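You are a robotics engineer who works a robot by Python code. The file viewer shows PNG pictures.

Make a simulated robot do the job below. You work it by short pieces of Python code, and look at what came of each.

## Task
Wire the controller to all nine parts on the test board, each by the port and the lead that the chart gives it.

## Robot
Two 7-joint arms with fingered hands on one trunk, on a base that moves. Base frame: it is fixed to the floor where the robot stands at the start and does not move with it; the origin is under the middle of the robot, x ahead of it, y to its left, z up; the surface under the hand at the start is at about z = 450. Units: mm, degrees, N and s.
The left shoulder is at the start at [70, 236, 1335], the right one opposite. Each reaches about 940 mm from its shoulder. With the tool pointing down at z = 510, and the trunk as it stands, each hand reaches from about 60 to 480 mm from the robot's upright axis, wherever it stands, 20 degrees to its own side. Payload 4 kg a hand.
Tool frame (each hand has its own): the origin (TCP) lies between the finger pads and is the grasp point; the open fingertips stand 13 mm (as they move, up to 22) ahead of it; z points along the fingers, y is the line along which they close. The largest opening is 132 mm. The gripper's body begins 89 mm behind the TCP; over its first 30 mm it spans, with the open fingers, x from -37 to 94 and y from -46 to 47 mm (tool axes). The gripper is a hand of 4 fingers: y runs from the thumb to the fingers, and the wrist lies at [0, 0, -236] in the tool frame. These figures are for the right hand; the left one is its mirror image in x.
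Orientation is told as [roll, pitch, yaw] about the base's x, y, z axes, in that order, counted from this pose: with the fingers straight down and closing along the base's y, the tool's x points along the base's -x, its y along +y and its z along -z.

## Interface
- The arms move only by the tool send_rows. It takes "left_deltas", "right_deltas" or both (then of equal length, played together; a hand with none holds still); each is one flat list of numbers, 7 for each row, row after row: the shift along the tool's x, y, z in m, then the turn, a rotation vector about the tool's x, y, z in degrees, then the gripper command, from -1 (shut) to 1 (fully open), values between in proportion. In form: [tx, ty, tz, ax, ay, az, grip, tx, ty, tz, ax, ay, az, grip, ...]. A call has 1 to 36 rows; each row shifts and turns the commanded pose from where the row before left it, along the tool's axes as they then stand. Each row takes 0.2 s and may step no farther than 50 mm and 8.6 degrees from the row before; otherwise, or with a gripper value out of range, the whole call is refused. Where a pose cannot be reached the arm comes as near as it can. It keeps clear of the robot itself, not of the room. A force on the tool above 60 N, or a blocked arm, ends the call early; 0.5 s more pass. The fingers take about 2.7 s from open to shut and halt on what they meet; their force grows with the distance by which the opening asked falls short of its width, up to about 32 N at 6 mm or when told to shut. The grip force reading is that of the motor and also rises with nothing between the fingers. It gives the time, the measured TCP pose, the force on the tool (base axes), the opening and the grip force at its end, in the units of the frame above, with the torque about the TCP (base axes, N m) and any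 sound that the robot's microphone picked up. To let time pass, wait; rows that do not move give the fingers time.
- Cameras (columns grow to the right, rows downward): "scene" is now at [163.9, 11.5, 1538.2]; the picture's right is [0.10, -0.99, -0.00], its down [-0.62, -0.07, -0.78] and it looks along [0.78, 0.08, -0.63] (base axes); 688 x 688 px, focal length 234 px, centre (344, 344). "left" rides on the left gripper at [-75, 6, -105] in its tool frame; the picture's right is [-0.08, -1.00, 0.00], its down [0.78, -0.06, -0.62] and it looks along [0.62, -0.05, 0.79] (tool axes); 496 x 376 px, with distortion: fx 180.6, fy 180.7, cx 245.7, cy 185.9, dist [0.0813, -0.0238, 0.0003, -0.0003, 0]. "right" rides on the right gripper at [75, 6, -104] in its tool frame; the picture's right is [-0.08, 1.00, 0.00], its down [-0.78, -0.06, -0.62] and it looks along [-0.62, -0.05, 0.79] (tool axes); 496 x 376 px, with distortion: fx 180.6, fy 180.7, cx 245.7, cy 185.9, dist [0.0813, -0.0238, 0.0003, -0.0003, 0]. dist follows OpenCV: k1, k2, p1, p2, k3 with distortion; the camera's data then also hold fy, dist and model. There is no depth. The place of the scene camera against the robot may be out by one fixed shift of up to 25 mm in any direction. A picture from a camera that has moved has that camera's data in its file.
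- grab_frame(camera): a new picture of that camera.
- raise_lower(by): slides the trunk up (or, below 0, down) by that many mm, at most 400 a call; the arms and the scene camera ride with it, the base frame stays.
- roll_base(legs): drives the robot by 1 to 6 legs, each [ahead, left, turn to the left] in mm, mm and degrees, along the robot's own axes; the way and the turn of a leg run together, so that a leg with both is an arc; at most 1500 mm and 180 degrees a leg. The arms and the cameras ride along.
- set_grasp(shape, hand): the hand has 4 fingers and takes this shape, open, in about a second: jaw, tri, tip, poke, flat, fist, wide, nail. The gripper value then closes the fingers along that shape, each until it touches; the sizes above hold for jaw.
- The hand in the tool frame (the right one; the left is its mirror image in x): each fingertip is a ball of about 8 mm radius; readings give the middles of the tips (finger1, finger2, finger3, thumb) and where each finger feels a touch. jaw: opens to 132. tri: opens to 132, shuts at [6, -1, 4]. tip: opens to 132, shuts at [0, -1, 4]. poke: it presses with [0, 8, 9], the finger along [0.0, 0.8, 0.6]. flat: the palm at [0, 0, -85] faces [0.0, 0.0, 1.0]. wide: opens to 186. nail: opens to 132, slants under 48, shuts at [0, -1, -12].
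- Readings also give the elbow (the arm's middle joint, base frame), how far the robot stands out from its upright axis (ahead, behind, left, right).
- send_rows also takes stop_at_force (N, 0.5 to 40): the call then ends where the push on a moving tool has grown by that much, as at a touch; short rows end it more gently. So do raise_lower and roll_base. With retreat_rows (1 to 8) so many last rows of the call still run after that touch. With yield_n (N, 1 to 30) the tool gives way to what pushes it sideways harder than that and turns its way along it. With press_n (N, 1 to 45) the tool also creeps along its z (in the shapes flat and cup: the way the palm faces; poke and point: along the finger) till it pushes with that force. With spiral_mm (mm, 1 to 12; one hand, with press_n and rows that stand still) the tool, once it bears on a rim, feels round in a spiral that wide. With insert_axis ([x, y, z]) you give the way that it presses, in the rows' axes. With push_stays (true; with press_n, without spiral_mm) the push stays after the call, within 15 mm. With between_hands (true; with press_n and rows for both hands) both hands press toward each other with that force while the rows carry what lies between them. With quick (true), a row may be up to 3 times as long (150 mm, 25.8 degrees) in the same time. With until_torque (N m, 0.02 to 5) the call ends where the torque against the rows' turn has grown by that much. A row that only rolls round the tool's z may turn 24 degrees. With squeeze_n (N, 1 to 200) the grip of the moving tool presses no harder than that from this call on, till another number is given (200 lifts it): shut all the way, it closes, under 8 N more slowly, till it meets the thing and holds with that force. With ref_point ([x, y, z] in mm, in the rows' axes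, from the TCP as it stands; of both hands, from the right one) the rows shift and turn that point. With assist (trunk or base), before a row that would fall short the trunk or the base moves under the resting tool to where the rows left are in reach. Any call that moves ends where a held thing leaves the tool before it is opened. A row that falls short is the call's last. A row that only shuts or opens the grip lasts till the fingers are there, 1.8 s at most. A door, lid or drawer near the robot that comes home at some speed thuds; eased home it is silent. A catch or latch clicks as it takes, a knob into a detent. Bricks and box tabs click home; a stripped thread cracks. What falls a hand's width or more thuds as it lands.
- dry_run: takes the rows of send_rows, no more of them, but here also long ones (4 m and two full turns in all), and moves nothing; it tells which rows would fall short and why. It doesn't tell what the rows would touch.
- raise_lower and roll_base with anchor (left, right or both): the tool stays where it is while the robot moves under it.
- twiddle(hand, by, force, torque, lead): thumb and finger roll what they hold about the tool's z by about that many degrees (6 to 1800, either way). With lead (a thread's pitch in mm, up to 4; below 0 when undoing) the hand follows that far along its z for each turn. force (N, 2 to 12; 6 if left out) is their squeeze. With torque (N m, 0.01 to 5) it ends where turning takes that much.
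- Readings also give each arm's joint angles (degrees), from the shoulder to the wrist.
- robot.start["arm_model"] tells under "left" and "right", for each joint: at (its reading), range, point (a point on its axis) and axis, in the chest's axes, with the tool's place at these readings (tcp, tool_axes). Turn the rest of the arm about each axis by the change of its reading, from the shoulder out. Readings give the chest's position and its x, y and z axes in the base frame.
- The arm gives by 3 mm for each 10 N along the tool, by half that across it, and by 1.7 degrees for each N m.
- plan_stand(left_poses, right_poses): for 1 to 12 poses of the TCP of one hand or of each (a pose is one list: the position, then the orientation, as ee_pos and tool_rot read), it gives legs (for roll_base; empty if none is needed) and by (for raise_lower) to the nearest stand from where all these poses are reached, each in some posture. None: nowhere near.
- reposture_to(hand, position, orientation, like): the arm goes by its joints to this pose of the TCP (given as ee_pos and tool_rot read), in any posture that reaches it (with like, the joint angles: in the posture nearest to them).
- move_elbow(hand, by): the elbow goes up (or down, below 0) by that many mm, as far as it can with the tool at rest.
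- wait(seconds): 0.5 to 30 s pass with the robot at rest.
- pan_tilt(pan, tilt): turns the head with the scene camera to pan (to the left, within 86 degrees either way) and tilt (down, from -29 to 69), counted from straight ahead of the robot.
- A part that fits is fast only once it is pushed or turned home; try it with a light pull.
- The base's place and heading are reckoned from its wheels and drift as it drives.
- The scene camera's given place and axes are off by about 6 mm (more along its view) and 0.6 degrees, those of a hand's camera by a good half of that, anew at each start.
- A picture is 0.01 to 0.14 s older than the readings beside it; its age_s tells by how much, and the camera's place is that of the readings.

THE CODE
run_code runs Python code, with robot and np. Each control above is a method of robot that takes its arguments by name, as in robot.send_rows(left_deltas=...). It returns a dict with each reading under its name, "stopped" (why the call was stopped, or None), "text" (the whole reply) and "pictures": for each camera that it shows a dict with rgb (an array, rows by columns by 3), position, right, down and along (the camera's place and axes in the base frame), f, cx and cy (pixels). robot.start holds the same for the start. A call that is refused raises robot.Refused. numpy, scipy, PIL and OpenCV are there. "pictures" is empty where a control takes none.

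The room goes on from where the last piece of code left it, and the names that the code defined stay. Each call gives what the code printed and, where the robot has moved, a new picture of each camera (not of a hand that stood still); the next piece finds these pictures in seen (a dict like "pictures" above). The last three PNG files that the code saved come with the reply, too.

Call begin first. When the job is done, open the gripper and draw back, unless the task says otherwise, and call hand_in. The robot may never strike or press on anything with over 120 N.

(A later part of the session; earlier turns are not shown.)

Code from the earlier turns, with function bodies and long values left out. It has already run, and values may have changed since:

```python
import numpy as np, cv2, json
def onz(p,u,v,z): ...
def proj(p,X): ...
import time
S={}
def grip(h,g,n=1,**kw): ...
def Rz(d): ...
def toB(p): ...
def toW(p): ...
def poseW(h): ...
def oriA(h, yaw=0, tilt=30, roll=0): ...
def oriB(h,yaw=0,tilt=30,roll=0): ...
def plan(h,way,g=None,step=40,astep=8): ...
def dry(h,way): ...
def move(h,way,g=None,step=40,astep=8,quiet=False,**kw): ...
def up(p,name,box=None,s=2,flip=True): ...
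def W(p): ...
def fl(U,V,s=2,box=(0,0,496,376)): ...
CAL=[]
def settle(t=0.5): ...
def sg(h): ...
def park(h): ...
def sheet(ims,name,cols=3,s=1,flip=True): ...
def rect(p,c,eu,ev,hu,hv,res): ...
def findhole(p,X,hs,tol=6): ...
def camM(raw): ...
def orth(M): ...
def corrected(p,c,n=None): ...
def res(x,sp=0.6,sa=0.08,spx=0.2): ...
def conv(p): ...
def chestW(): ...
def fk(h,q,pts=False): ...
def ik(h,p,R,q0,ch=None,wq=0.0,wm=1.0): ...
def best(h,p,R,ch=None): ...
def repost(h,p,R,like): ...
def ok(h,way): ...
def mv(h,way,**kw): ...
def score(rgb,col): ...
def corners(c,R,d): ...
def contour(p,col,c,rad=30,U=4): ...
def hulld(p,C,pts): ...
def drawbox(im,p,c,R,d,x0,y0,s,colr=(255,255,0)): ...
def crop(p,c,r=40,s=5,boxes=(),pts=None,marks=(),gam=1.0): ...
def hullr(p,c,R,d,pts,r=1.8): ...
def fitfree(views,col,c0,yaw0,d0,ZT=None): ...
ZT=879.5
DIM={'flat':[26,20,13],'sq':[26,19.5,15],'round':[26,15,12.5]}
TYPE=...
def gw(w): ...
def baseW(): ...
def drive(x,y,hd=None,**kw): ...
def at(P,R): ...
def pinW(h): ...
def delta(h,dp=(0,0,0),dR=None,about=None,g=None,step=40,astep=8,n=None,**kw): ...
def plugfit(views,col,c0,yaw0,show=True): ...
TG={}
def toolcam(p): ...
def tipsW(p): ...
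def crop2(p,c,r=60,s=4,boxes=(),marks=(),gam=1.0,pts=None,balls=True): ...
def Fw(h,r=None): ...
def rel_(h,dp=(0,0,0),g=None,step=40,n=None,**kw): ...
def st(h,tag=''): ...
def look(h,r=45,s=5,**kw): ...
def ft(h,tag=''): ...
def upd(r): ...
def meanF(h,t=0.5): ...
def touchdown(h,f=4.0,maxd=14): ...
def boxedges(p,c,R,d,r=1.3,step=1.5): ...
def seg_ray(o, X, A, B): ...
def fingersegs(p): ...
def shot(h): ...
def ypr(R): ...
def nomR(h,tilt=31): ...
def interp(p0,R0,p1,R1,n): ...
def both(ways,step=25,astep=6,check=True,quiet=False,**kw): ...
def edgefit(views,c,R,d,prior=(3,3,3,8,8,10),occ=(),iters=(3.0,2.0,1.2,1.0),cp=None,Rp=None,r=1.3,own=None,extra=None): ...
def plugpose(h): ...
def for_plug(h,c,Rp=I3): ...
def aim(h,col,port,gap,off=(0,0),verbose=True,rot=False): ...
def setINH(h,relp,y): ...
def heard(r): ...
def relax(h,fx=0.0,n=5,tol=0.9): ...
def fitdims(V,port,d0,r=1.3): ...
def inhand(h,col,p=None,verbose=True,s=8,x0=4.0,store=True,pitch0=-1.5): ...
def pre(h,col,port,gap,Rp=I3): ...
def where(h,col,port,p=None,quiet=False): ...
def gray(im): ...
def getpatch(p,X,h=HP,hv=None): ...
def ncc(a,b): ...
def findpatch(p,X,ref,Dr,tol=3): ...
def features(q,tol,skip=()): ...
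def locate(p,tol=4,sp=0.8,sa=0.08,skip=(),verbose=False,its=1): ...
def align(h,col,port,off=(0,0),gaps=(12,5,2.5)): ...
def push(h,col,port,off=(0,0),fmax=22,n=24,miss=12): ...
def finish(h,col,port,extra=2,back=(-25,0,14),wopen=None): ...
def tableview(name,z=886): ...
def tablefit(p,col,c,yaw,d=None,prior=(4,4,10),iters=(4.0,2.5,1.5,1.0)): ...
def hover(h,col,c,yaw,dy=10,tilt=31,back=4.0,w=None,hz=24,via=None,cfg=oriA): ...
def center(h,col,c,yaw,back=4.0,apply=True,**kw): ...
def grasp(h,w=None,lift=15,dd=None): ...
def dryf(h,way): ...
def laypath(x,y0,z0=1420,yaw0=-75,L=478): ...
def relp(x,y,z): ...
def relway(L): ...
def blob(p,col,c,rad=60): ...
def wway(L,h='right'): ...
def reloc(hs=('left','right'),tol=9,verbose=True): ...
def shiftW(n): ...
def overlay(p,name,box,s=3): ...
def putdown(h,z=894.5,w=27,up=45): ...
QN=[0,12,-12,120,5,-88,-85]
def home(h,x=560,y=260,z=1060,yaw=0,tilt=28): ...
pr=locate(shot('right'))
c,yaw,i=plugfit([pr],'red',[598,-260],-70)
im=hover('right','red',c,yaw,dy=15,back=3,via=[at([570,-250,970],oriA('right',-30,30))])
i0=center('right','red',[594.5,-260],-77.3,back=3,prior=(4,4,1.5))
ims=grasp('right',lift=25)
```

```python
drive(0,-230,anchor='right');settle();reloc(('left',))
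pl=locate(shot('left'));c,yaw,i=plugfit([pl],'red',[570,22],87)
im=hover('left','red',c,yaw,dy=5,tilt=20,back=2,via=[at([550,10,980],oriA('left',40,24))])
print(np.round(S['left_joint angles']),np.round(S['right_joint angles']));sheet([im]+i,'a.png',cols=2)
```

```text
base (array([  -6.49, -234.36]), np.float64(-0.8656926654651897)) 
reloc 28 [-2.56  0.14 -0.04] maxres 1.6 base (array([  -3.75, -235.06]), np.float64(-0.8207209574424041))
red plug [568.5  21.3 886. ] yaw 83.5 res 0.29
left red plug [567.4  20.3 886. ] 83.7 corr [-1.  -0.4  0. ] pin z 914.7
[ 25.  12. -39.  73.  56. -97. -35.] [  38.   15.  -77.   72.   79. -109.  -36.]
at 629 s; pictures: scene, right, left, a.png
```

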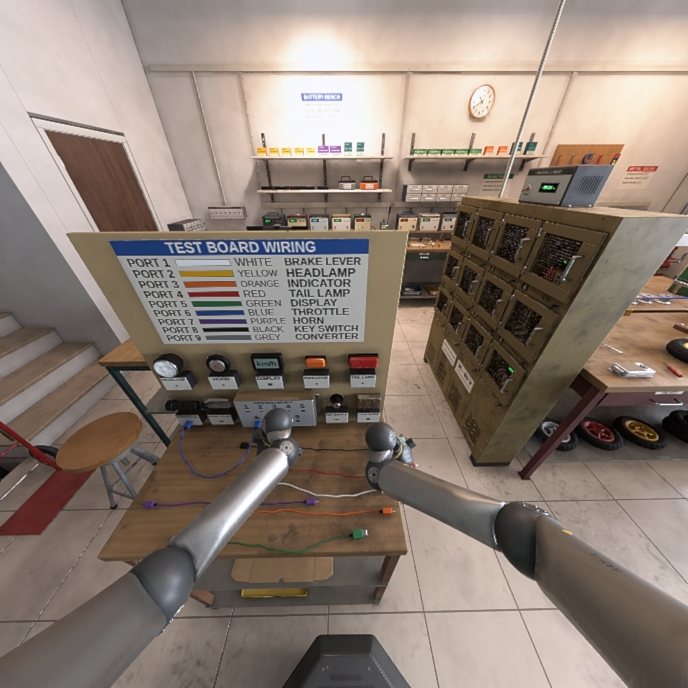

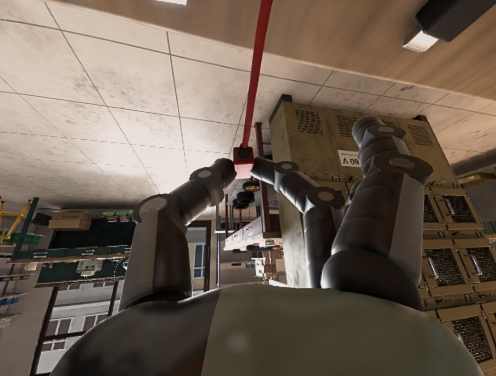

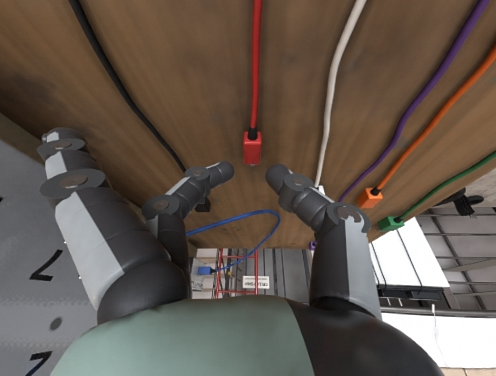

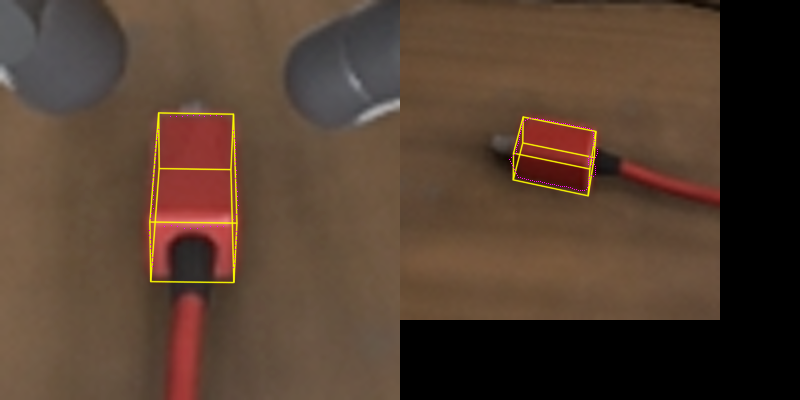

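```python
ims=grasp('left',lift=30)
if len(ims)>1:
    both({'right':[at([545,-442,955],oriA('right',-70,28))],'left':[at([548,14,955],oriA('left',78,20))]},step=10)
    drive(-140,-235);drive(-140,45,0);settle();reloc(('left','right'))
    print(pinW('right'),pinW('left'))
    both({'right':[at([411,-167,912],oriA('right',-82,31))],'left':[at([412,293,912],oriA('left',80,20))]},step=6,astep=3);settle()
sheet(ims,'a.png',cols=2);tableview('b.png')
```

```text
left down: F [0.9 1.2 2.7] pin [569.   17.3 892.3] [567.   17.3 892.3] touch [None, None, None, [-5.3, -24.2, 14.4]]
held w 9.5 gf 14.3 [False, True, False, True]
right pin [ 545.5 -441.4  956.9] F [1.  0.  0.5] w 10.3 13.8 q [  38.   19.  -73.   81.   70. -111.  -32.]
left pin [548.1  15.2 955.8] F [-0.   0.7 -0.4] w 9.5 14.3 q [  28.   20.  -50.   83.   62. -109.  -33.]
base (array([-134.12, -237.12]), np.float64(-0.5207209574424212)) 
base (array([-141.37,   55.68]), np.float64(-0.5207209574424212)) 
reloc failed 2
[ 408.23 -147.88  956.41] [407.39 310.03 954.96]
right pin [ 411.1 -165.2  915.6] F [-0.   0.8  0.3] w 10.5 14.5 q [  35.   12.  -66.   66.   67. -105.  -26.]
left pin [411.6 292.4 913.5] F [-0.6 -0.5  0.4] w 9.5 14.7 q [  26.   13.  -45.   75.   61. -101.  -34.]
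at 652 s; pictures: scene, right, left, a.png, b.png
```

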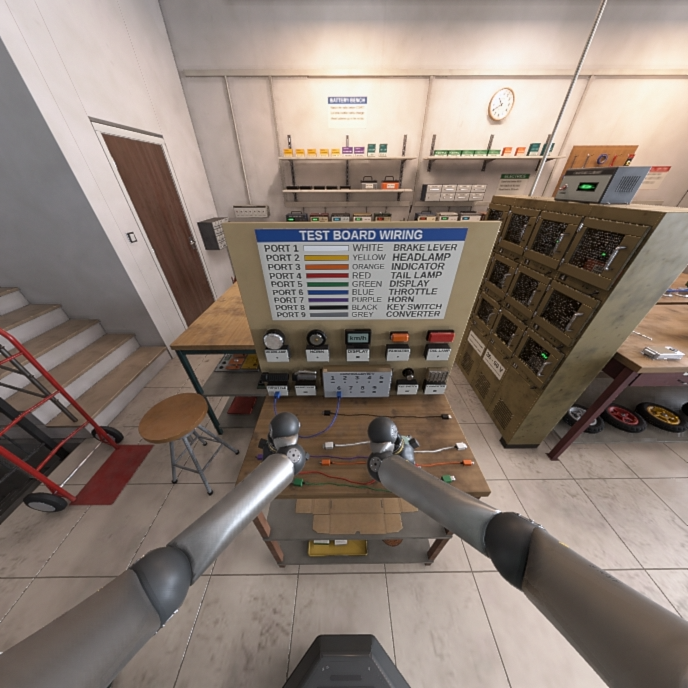

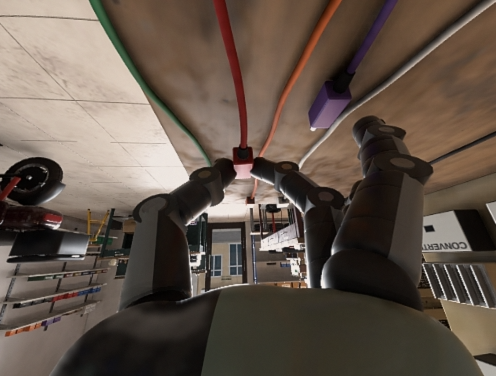

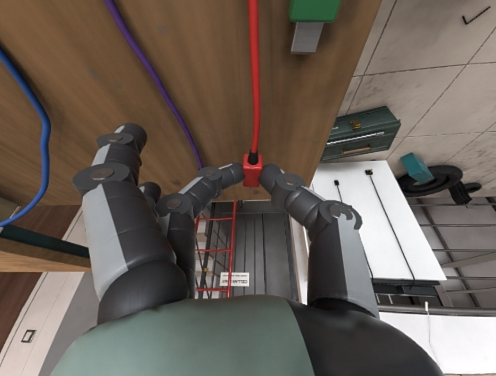

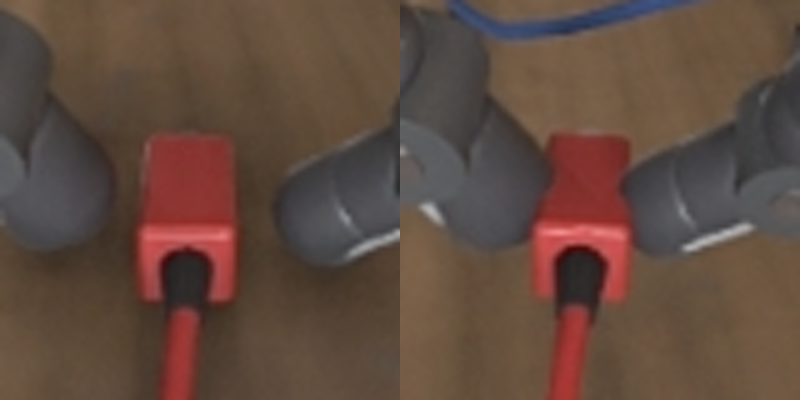

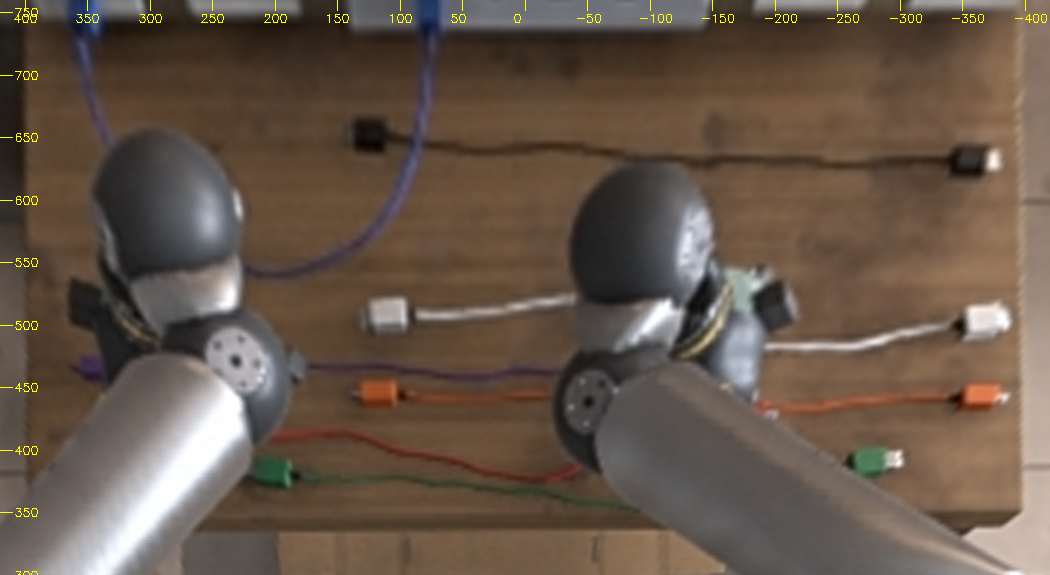

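```python
rel_('right',[-2,-4,0]);rel_('left',[0,3,0])
putdown('left',894,w=22,up=35);putdown('right',w=22,up=25)
both({'right':[at([420,-190,1000],oriA('right',-30,28))],'left':[at([420,300,1000],oriA('left',30,28))]},quiet=True)
home('left',540,300);home('right',540,300);settle();reloc()
tableview('b.png')
```

```text
left put at [413.7 294.9 893.3] [-0.5 -0.4  1.7]
right put at [ 410.7 -169.8  901.5] [-1.2 -0.1  0.3]
reloc 17 [0.33 2.56 0.08] maxres 1.3 base (array([-141.71,   54.58]), np.float64(-0.5966020314239415))
at 672 s; pictures: scene, right, left, b.png
```

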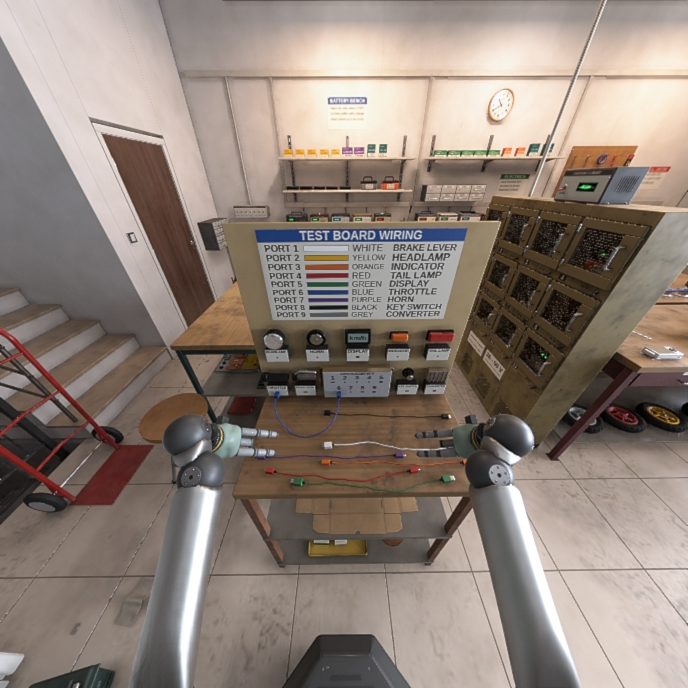

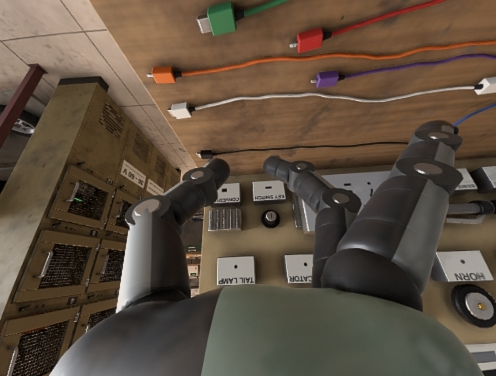

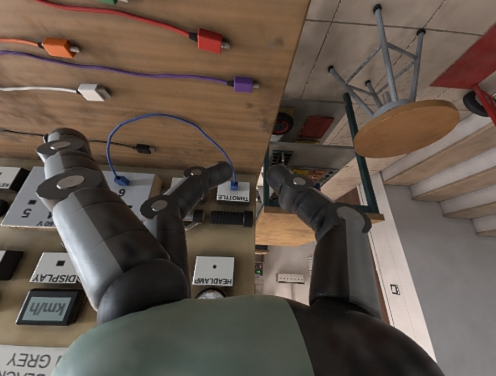

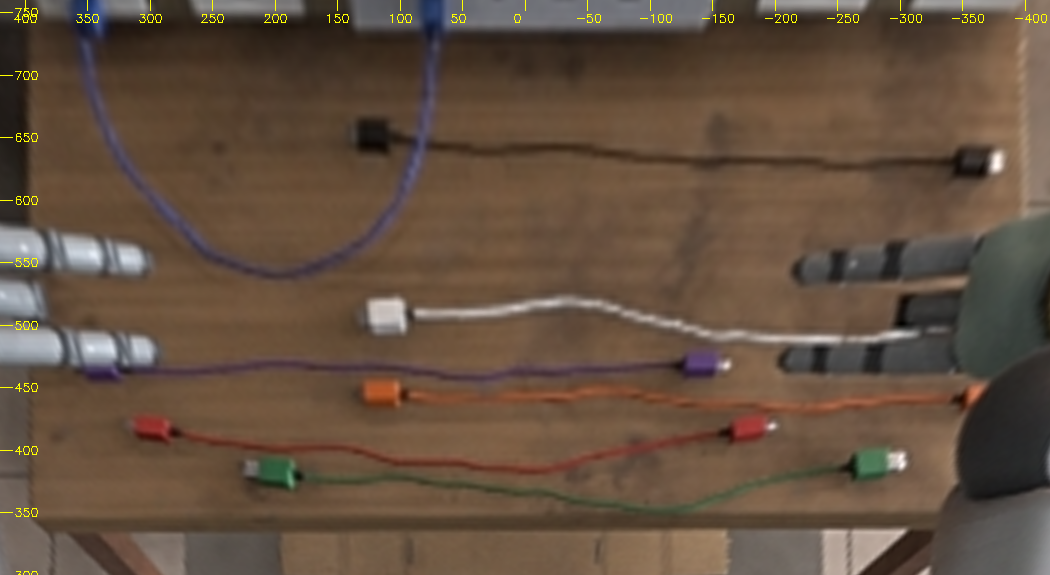

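```python
drive(-20,-60);settle();reloc()
mv('right',at([590,-345,960],oriA('right',5,25)),g=gw(5),quiet=True);settle()
pr=locate(shot('right'));c,yaw,pts=tablefit(pr,'black',[628,-357],-90);print(c,yaw)
i0=crop(pr,c,r=30,s=6,boxes=[(c,Rz(yaw),DIM['flat'])],gam=0.6)
mv('right',[at([c[0]+27,c[1]+4,935],oriA('right',10,25)),at([c[0]+27,c[1]+4,905],oriA('right',10,25))],step=10,quiet=True)
touchdown('right',f=3,maxd=18);rel_('right',[0,0,1.8])
r=rel_('right',[-66,0,0],step=4,stop_at_force=5);print(r['stopped'])
rel_('right',[6,0,0]);rel_('right',[0,0,60],step=10)
mv('right',at([540,-340,970],oriA('right',0,25)),quiet=True);settle()
pr=locate(shot('right'));c,yaw,pts=tablefit(pr,'black',[c[0]-60,c[1]],-85);print(c,yaw)
sheet([i0,crop(pr,c,r=30,s=6,boxes=[(c,Rz(yaw),DIM['flat'])],gam=0.6)],'a.png',cols=2)
```

```text
base (array([-20.03, -58.08]), np.float64(-0.4966020314239188)) 
reloc 17 [ 0.52  0.35 -0.22] maxres 2.0 base (array([-20.39, -61.1 ]), np.float64(-0.2789993561062829))
[ 623.9  -353.43  885.99] -93.28446803516294
right down: F [ 0.1 -0.5  2.8] pin [ 650.7 -346.6  892.3] [ 652.  -346.8  891. ] touch [None, None, None, [5.9, -16.2, 15.3]]
None
[ 567.03 -350.27  886.  ] -102.88872677812226
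at 694 s; pictures: scene, right, left, a.png
```

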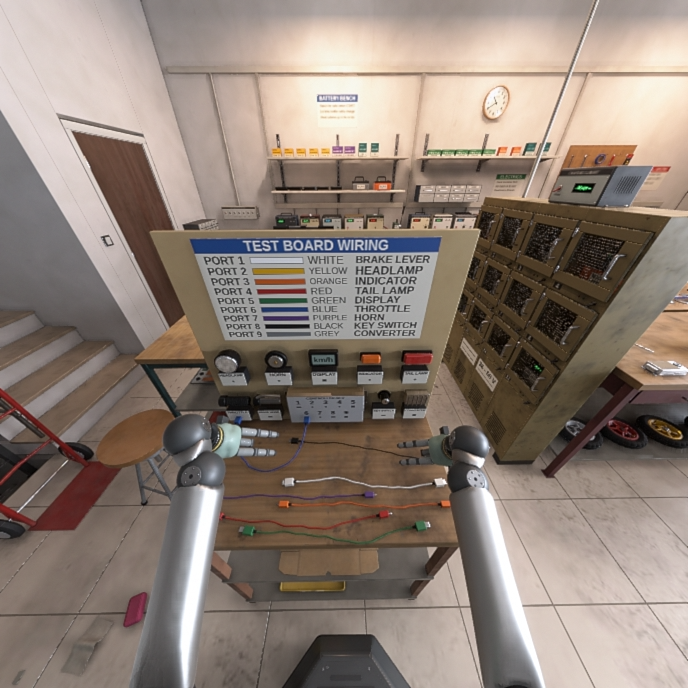

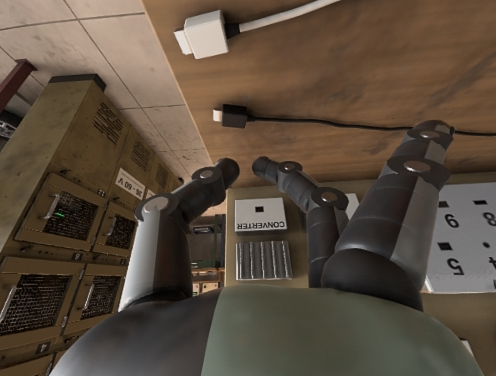

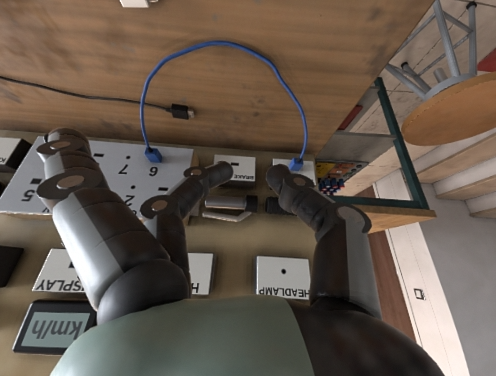

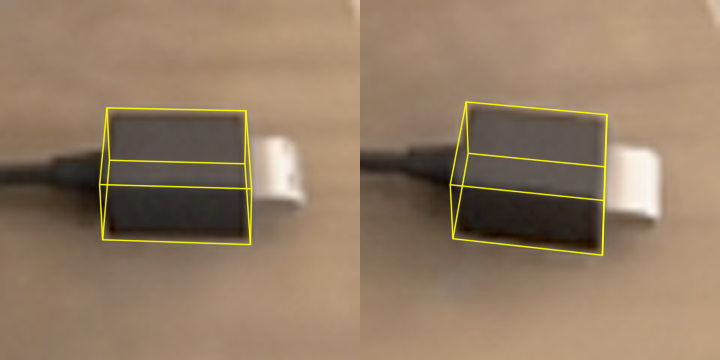

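```python
def faceview(p,x,y0,y1,z0,z1,res=0.5):
    im,uv=rect(p,[x,(y0+y1)/2,(z0+z1)/2],[0,-1,0],[0,0,-1],(y1-y0)/2,(z1-z0)/2,res);im=im.copy()
    for y in range(int(np.ceil(y0/20))*20,y1,20): q=int((y1-y)/res);cv2.line(im,(q,0),(q,8),(255,255,0),1);cv2.putText(im,str(y),(q-12,20),0,.35,(255,255,0))
    for z in range(int(np.ceil(z0/20))*20,z1,20): q=int((z1-z)/res);cv2.line(im,(0,q),(8,q),(255,255,0),1);cv2.putText(im,str(z),(10,q+4),0,.35,(255,255,0))
    return im
sheet([faceview(CAL[4],700,-270,0,890,1080),faceview(CAL[19],700,0,270,890,1080)][::-1],'b.png',cols=2,flip=False)
drive(-20,20);settle();reloc()
im=hover('right','black',[567,-350],-102.9,dy=11,back=5,via=[at([560,-340,950],oriA('right',-50,30))])
print(np.round(S['right_joint angles']));sheet([im],'a.png',cols=1)
```

```text
base (array([-21.19,  22.49]), np.float64(-0.37899935610630564)) 
reloc 20 [0.34 0.41 0.06] maxres 1.1 base (array([-21.5,  22.6]), np.float64(-0.4432436830257984))
right black plug [ 568.9 -351.2  886. ] -103.3 corr [-0.9 -2.3  0. ] pin z 915.2
[ 34.  10. -38.  52.  70. -89. -43.]
at 700 s; pictures: scene, right, left, b.png, a.png
```

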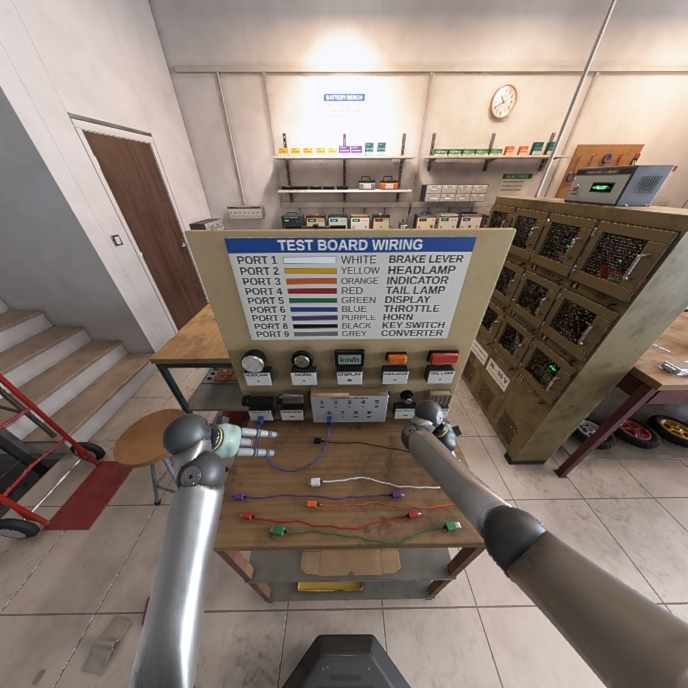

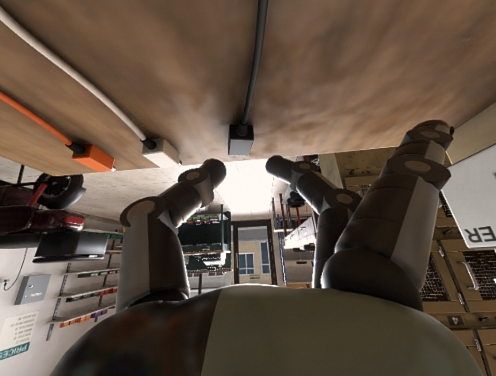

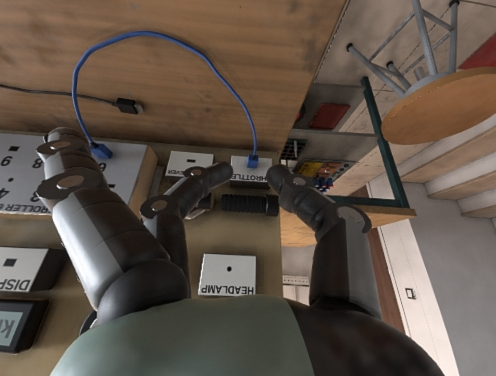

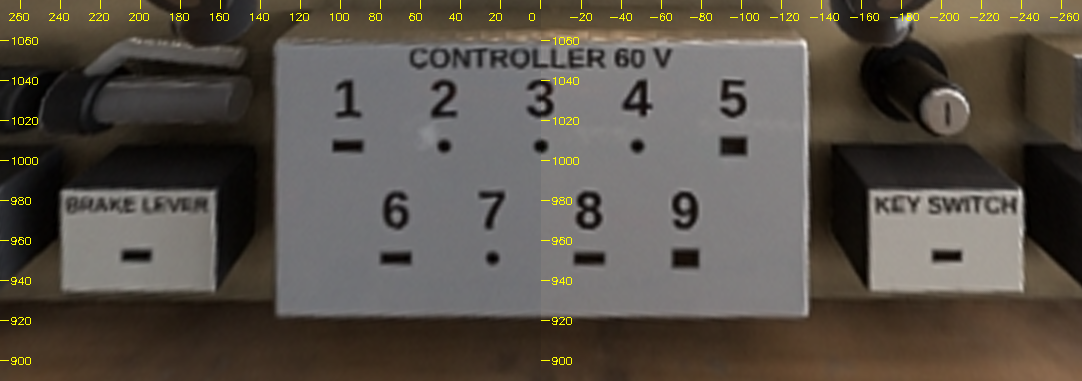

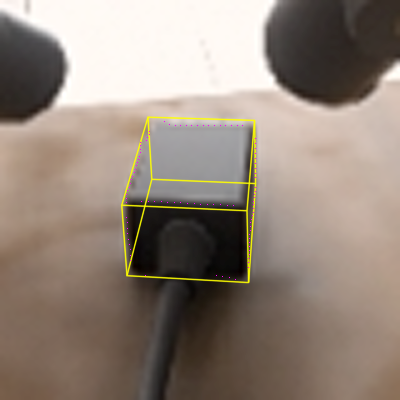

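```python
ims=grasp('right',lift=25)
if len(ims)>1:
    w=[at([555,-400,935],oriA('right',-85,31)),at([500,-420,1000],oriA('right',-70,31)),at([440,-400,1130],oriA('right',-55,31)),at([420,-420,1150],oriA('right',-50,31))]
    print(dryf('right',w));mv('right',w,step=12);settle()
sheet(ims,'a.png',cols=2);tableview('b.png')
```

```text
right down: F [-0.  -0.7  3.6] pin [ 567.8 -346.7  893.1] [ 568.9 -346.9  891.5] touch [None, None, None, [6.1, -26.5, 14.8]]
held w 15.3 gf 14.1 [False, True, False, True]
every row is in reach
right at [ 420.7 -418.3 1153.1] err [ 1.3 -0.7 -0.6] 0.1 F [ 0.1 -0.3 -0.3] w 15.4 q [   2.   58.  -22.  134.   62. -115.  -62.]
at 719 s; pictures: scene, right, a.png, b.png
```

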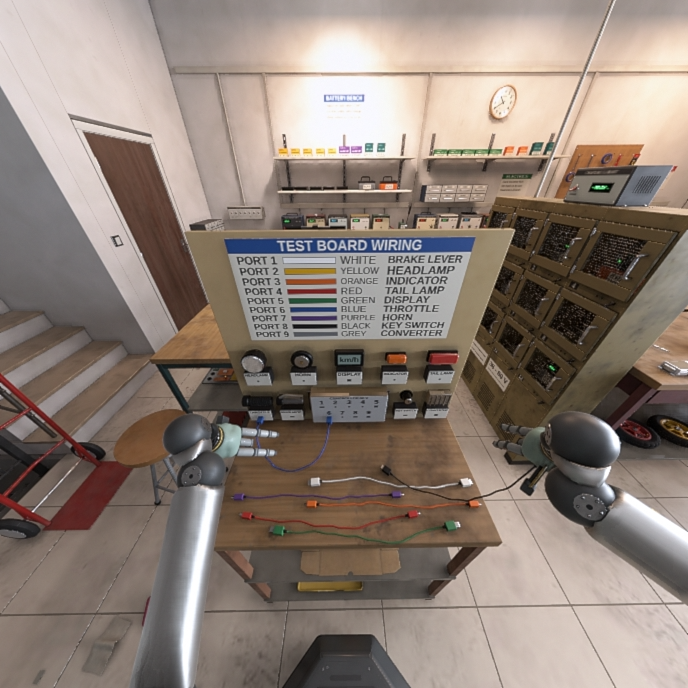

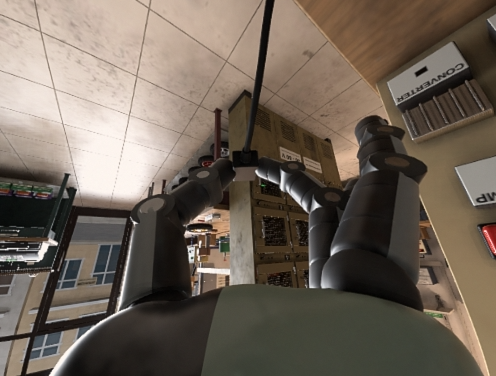

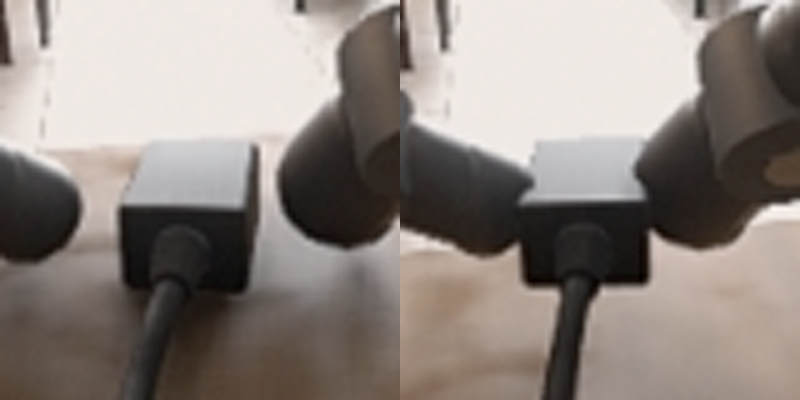

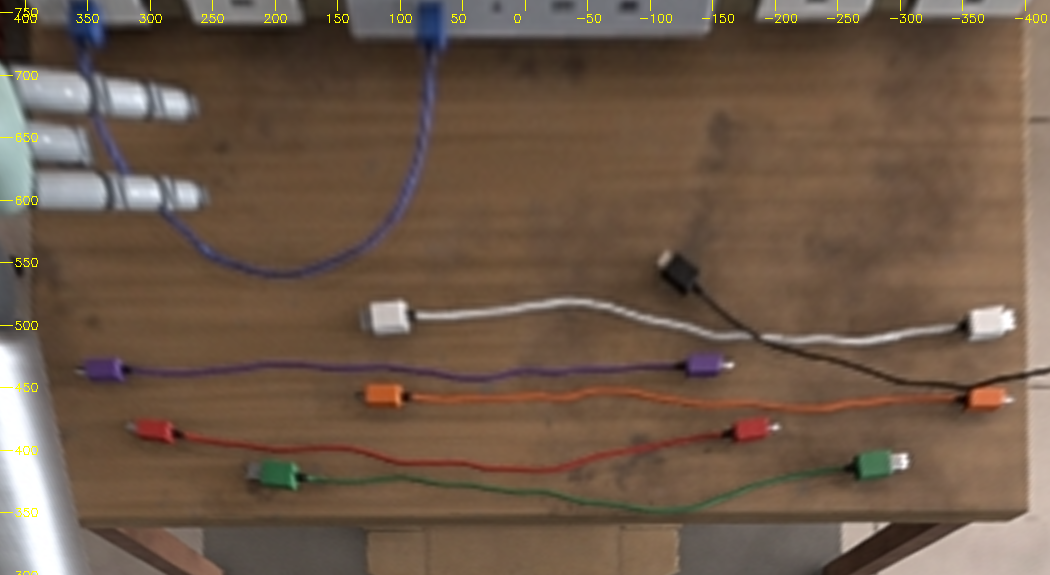

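```python
w=[at([450,-480,1110],oriA('right',-30,31)),at([460,-510,1075],oriA('right',-10,31))]
print(dryf('right',w));mv('right',w,step=12)
drive(-40,-300,anchor='right');settle();reloc()
pl=locate(shot('left'));c,yaw,i=plugfit([pl],'black',[538,-122],48);c,yaw,pts=tablefit(pl,'black',c,yaw);print(c,yaw)
im=hover('left','black',c,yaw,dy=11,back=5,via=[at([520,-110,980],oriA('left',20,30))])
print(np.round(S['left_joint angles']),np.round(S['right_joint angles']));sheet([im]+i,'a.png',cols=2)
```

```text
every row is in reach
right at [ 455.4 -507.7 1080.7] err [-2.6  0.7  2. ] 0.1 F [-0.5 -0.7  0.3] w 15.8 q [  13.    2.   37.  113.   52. -101. -168.]  
base (array([ -33.85, -304.18]), np.float64(0.25675631697421863)) 
reloc 38 [ 1.08 -0.43  0.03] maxres 1.8 base (array([ -35.11, -303.19]), np.float64(0.22373633841894502))
black plug [ 524.6 -140.8  886. ] yaw 97.0 res 0.78
[ 523.99 -143.1   886.  ] 100.7965335745723
left black plug [ 523.  -149.3  886. ] 99.1 corr [-1.5 -7.1  0. ] pin z 919.3
[  39.   -0.  -65.   51.   66. -107.  -18.] [  8.  33. -40. 130.  40. -96. -73.]
at 733 s; pictures: scene, right, left, a.png
```

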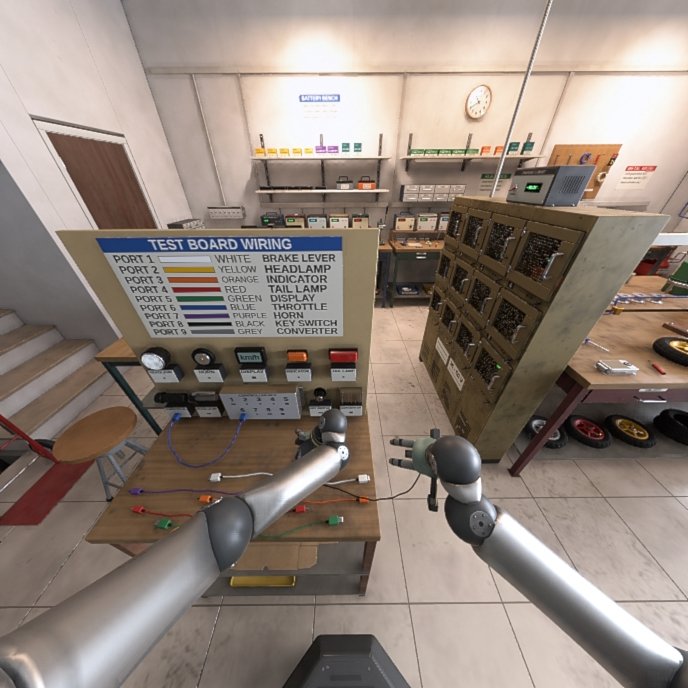

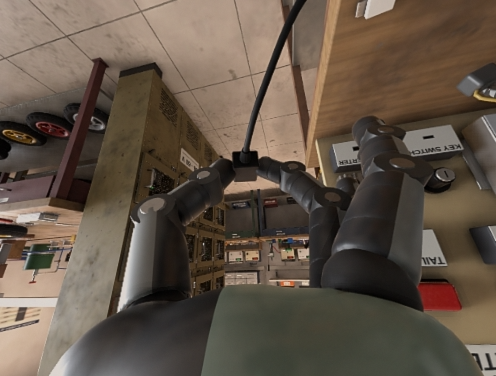

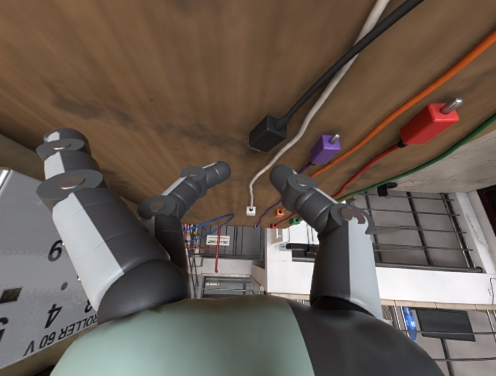

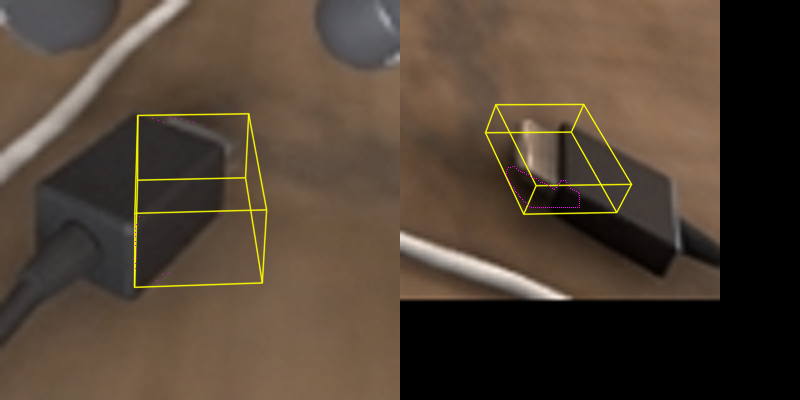

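```python
p=shot('left');A=onz(p,279,126,886);c=onz(p,268,134,886);print(A,c)
best_=[]
for y0 in(40,50,60,70):
    cc,R,sd,pts,s=edgefit([p],c,Rz(y0),DIM['flat'],prior=(4,4,.05,.05,.05,10),iters=(4,2.5,1.5,1));best_.append((cc,ypr(R)[0],pts[0]));print(y0,cc,ypr(R)[0],len(pts[0]),s.cost)
sheet([crop(p,cc,r=35,s=5,boxes=[(cc,Rz(y),DIM['flat'])],pts=q,gam=0.6) for cc,y,q in best_],'a.png',cols=4)
```

```text
[ 506.36 -162.82  886.  ] [ 512.59 -152.79  886.  ]
40 [ 513.51 -151.67  886.  ] 63.678676002381486 110 8.749533573691489
50 [ 513.51 -151.67  886.  ] 63.67991409929035 109 8.483533016457882
60 [ 513.51 -151.67  886.  ] 63.688439040133325 109 8.011022993231363
70 [ 513.5  -151.67  886.  ] 63.72071056288616 109 8.043654510892175
at 733 s; pictures: a.png
```

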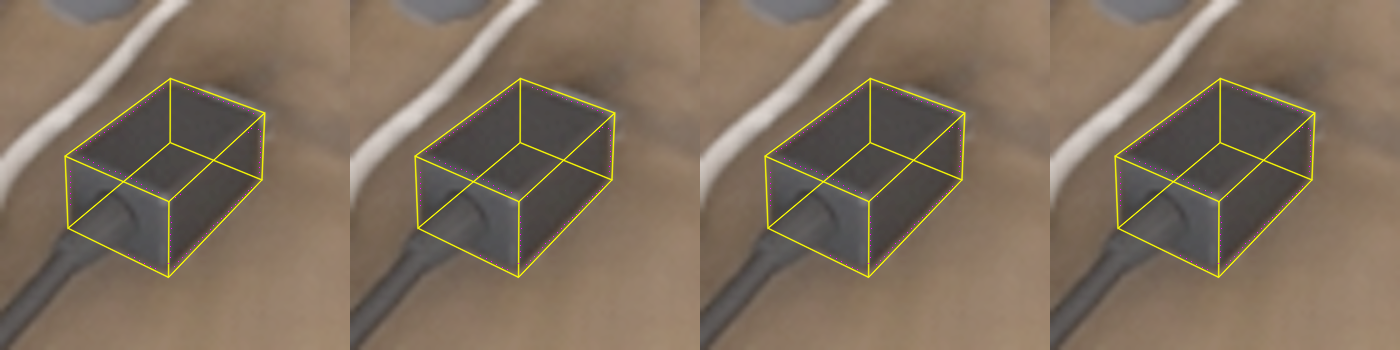

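```python
im=hover('left','black',[513.5,-151.7],63.7,dy=8,back=3)
T=TG['left'];rel_('left',T['dd']+[0,0,897-T['z']],step=5);settle()
u=Rz(63.7-90)@[1,0,0];r=rel_('left',u*24,step=3,stop_at_force=5);print(r['stopped']);rel_('left',-u*5);rel_('left',[0,0,20],step=6);settle()
c=T['c']+u*19.5
im2=center('left','black',c,63.7,back=5)
sheet([im,im2],'a.png',cols=2)
```

```text
left black plug [ 514.1 -153.1  886. ] 64.7 corr [ 0.  -0.6  0. ] pin z 914.3
None
left black plug [ 531.4 -161.8  886. ] 55.0 corr [-0.5  0.1  0. ] pin z 918.2
at 742 s; pictures: scene, left, a.png
```

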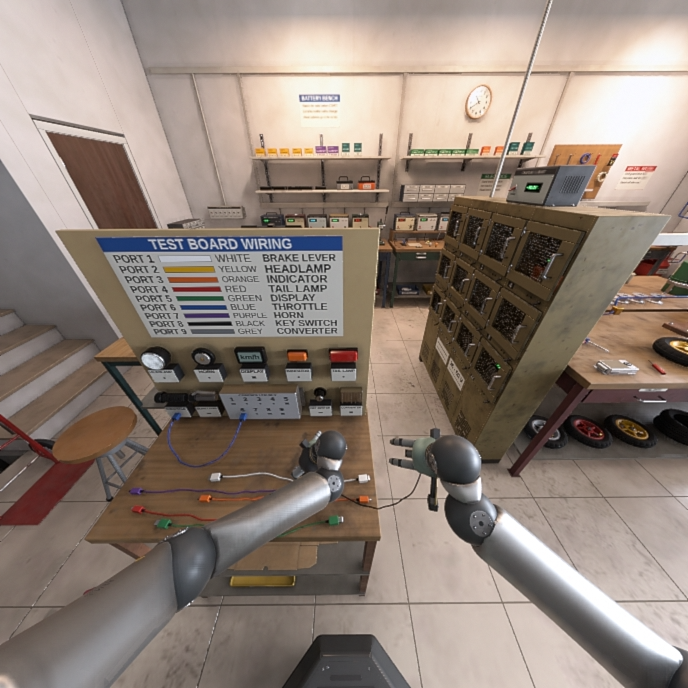

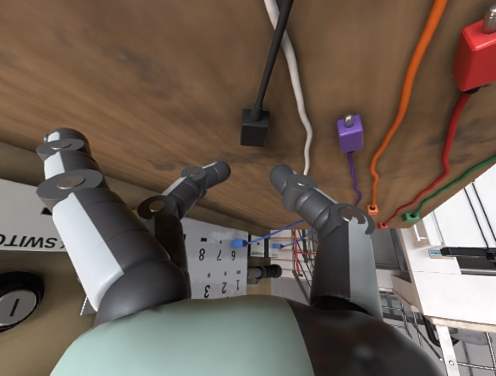

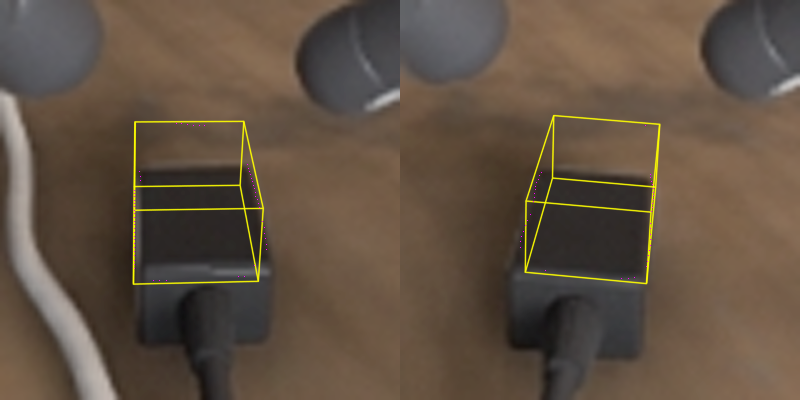

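```python
def gradimg(p):
    img=np.sqrt(p['rgb'].astype(np.float32)+8)*12;img=cv2.GaussianBlur(img,(0,0),0.8)
    return cv2.Sobel(img,cv2.CV_32F,1,0,ksize=3)/8,cv2.Sobel(img,cv2.CV_32F,0,1,ksize=3)/8
def edgescore(p,g,c,R,E):
    X=c+E[:,:3]@R.T;uv=proj(p,X);t=proj(p,X+E[:,3:6]@R.T*0.5)-uv;t/=np.linalg.norm(t,axis=1)[:,None]
    m=uv.astype('f')[None];gx=cv2.remap(g[0],m[...,0],m[...,1],cv2.INTER_LINEAR)[0];gy=cv2.remap(g[1],m[...,0],m[...,1],cv2.INTER_LINEAR)[0]
    n=np.linalg.norm(gx*t[:,1:2]-gy*t[:,0:1],axis=1);tt=np.linalg.norm(gx*t[:,0:1]+gy*t[:,1:2],axis=1)
    return (np.clip(n-tt,-2,9)*E[:,6]).sum()/E[:,6].sum()
def tablefit(p,col,c,yaw,d=None,prior=(4,4,10),iters=(2.0,1.2,1.0),search=(16,8,16)):
    d=d or DIM[TYPE[col]];c=np.array([c[0],c[1],ZT+d[2]/2]);g=gradimg(p);res=[]
    for dy in np.arange(-search[2],search[2]+.1,4):
        R=Rz(yaw+dy);E=boxedges(p,c,R,d,step=2.5)
        for a in np.arange(-search[0],search[0]+.1,1.5):
            for b in np.arange(-search[1],search[1]+.1,1.0):
                cc=c+R@[a,b,0];res.append((edgescore(p,g,cc,R,E),cc,yaw+dy))
    sc_,c,yaw=max(res,key=lambda r:r[0])
    c,R,sd,pts,s=edgefit([p],c,Rz(yaw),d,prior=(prior[0],prior[1],0.05,0.05,0.05,prior[2]),iters=iters)
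    return c,ypr(R)[0],pts[0]
t=time.time();i1=center('left','black',[524,-171],55,back=5);print(time.time()-t)
settle(3);i2=center('left','black',TG['left']['c'],TG['left']['yaw'],back=5,search=(6,3,4))
sheet([i1,i2],'a.png',cols=2)
```

```text
left black plug [ 522.4 -175.2  886. ] 56.3 corr [ -9.4 -13.4   0. ] pin z 918.2
3.120835542678833
left black plug [ 522.6 -175.   886. ] 55.3 corr [ -9.4 -13.3   0. ] pin z 918.3
at 745 s; pictures: scene, a.png
```

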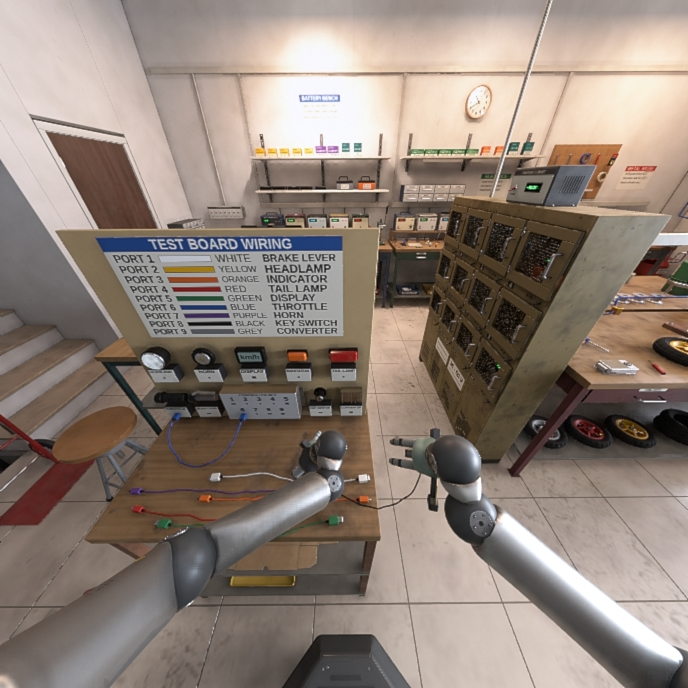

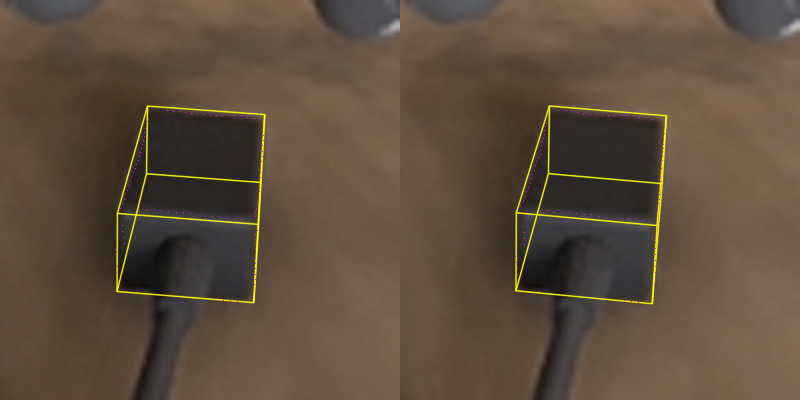

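```python
mv('right',at([470,-505,1030],oriA('right',-10,31)),step=8,quiet=True)
im=hover('left','black',TG['left']['c'],55.5,dy=11,back=5)
T=TG['left'];yh=ypr(poseW('left')[1]@nomR('left'))[0];print('hand yaw',yh)
if abs(T['yaw']-yh-11)<4 and np.linalg.norm(T['dd'])<12:
    ims=grasp('left',lift=25)
else: ims=[]
sheet([im]+ims,'a.png',cols=3)
```

```text
left black plug [ 521.7 -175.1  886. ] 56.5 corr [-0.6  0.   0. ] pin z 917.1
hand yaw 44.420727466566774
left down: F [-0.2  0.6  3.3] pin [ 521.1 -177.5  891.2] [ 520.2 -178.4  892.7] touch [None, None, None, [-6.1, -26.9, 14.4]]
held w 14.7 gf 14.5 [False, True, False, True]
at 760 s; pictures: scene, right, left, a.png
```

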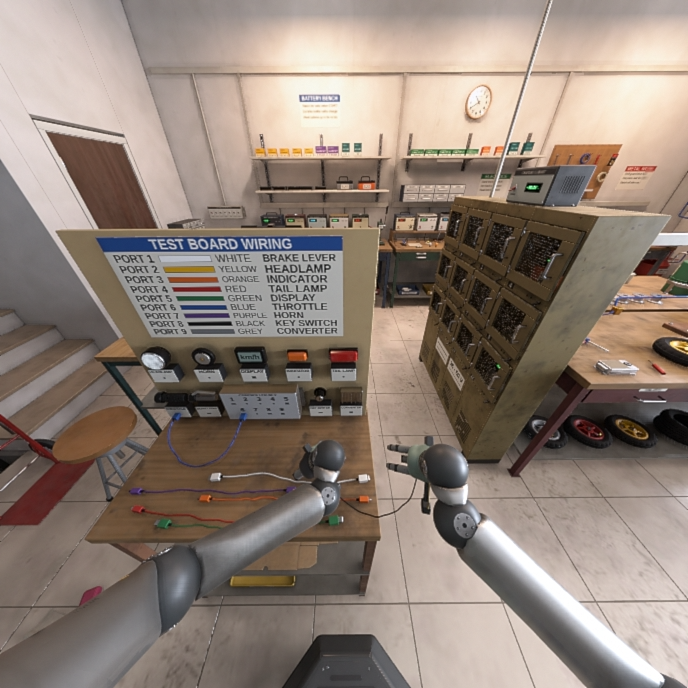

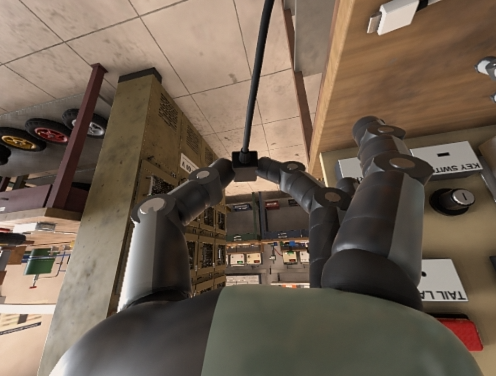

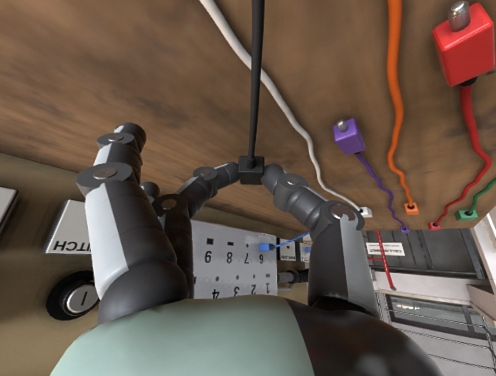

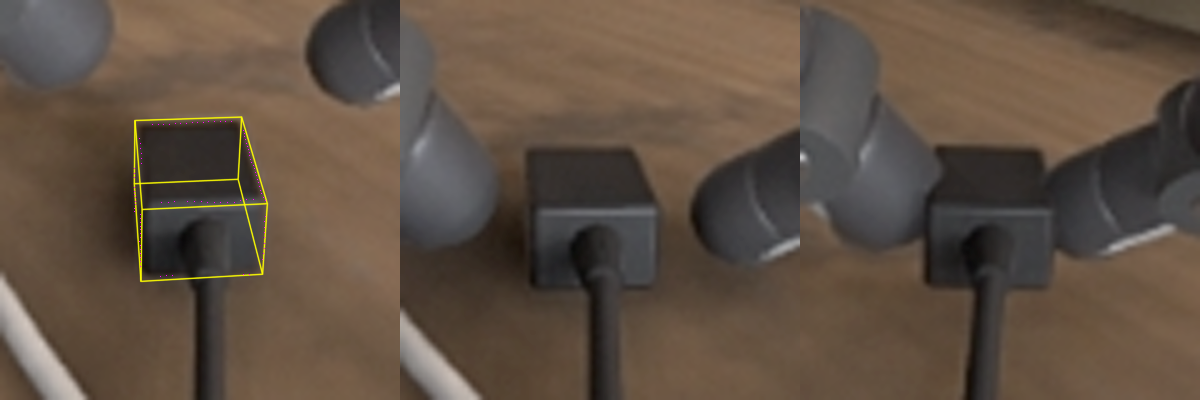

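```python
o1,i1=inhand('left','black',x0=4.5)
both({'left':[at([530,-185,985],oriA('left',30,31)),at([590,-210,985],oriA('left',-5,31))],'right':[at([490,-510,1040],oriA('right',-5,31)),at([560,-520,1010],oriA('right',5,31))]},step=15)
settle();o2,i2=inhand('left','black',x0=4.5)
mv('left',pre('left','black','key',45),quiet=True);settle()
o3,i3=inhand('left','black',x0=4.5,store=False)
e,R,i4,p=where('left','black','key',locate(shot('left'),verbose=True))
sheet([i1,i2,i3],'a.png',cols=3)
```

```text
left in hand [ 5.1  0.9 -5.5  5.4  1.3 -0.1]
left pin [ 587.3 -212.4  983.4] F [ 0.7 -0.1  0.3] w 14.7 14.2 q [ 12.   2. -26.  94.  19. -75. -88.]
right pin [ 559.2 -521.2 1011.8] F [0.6 0.3 0.4] w 15.5 14.4 q [   4.   -6.   -1.  108.   20.  -80. -116.]
left in hand [ 6.7  1.2 -5.7  3.9  0.6 -2.8]
left in hand [ 9.   1.2 -6.8  4.3  2.   0. ]
locate left 13 [-0.46 -0.9  -0.94  0.03 -0.07 -0.03] res [0.2  0.16 0.12 0.1  0.03 0.19 0.25 0.28 0.19 0.03 0.14 0.09 0.32]
   n 13 tip-port [-44.92  -2.51   0.94] ypr [-0.1 -0.  -0. ]
at 764 s; pictures: scene, right, left, a.png
```

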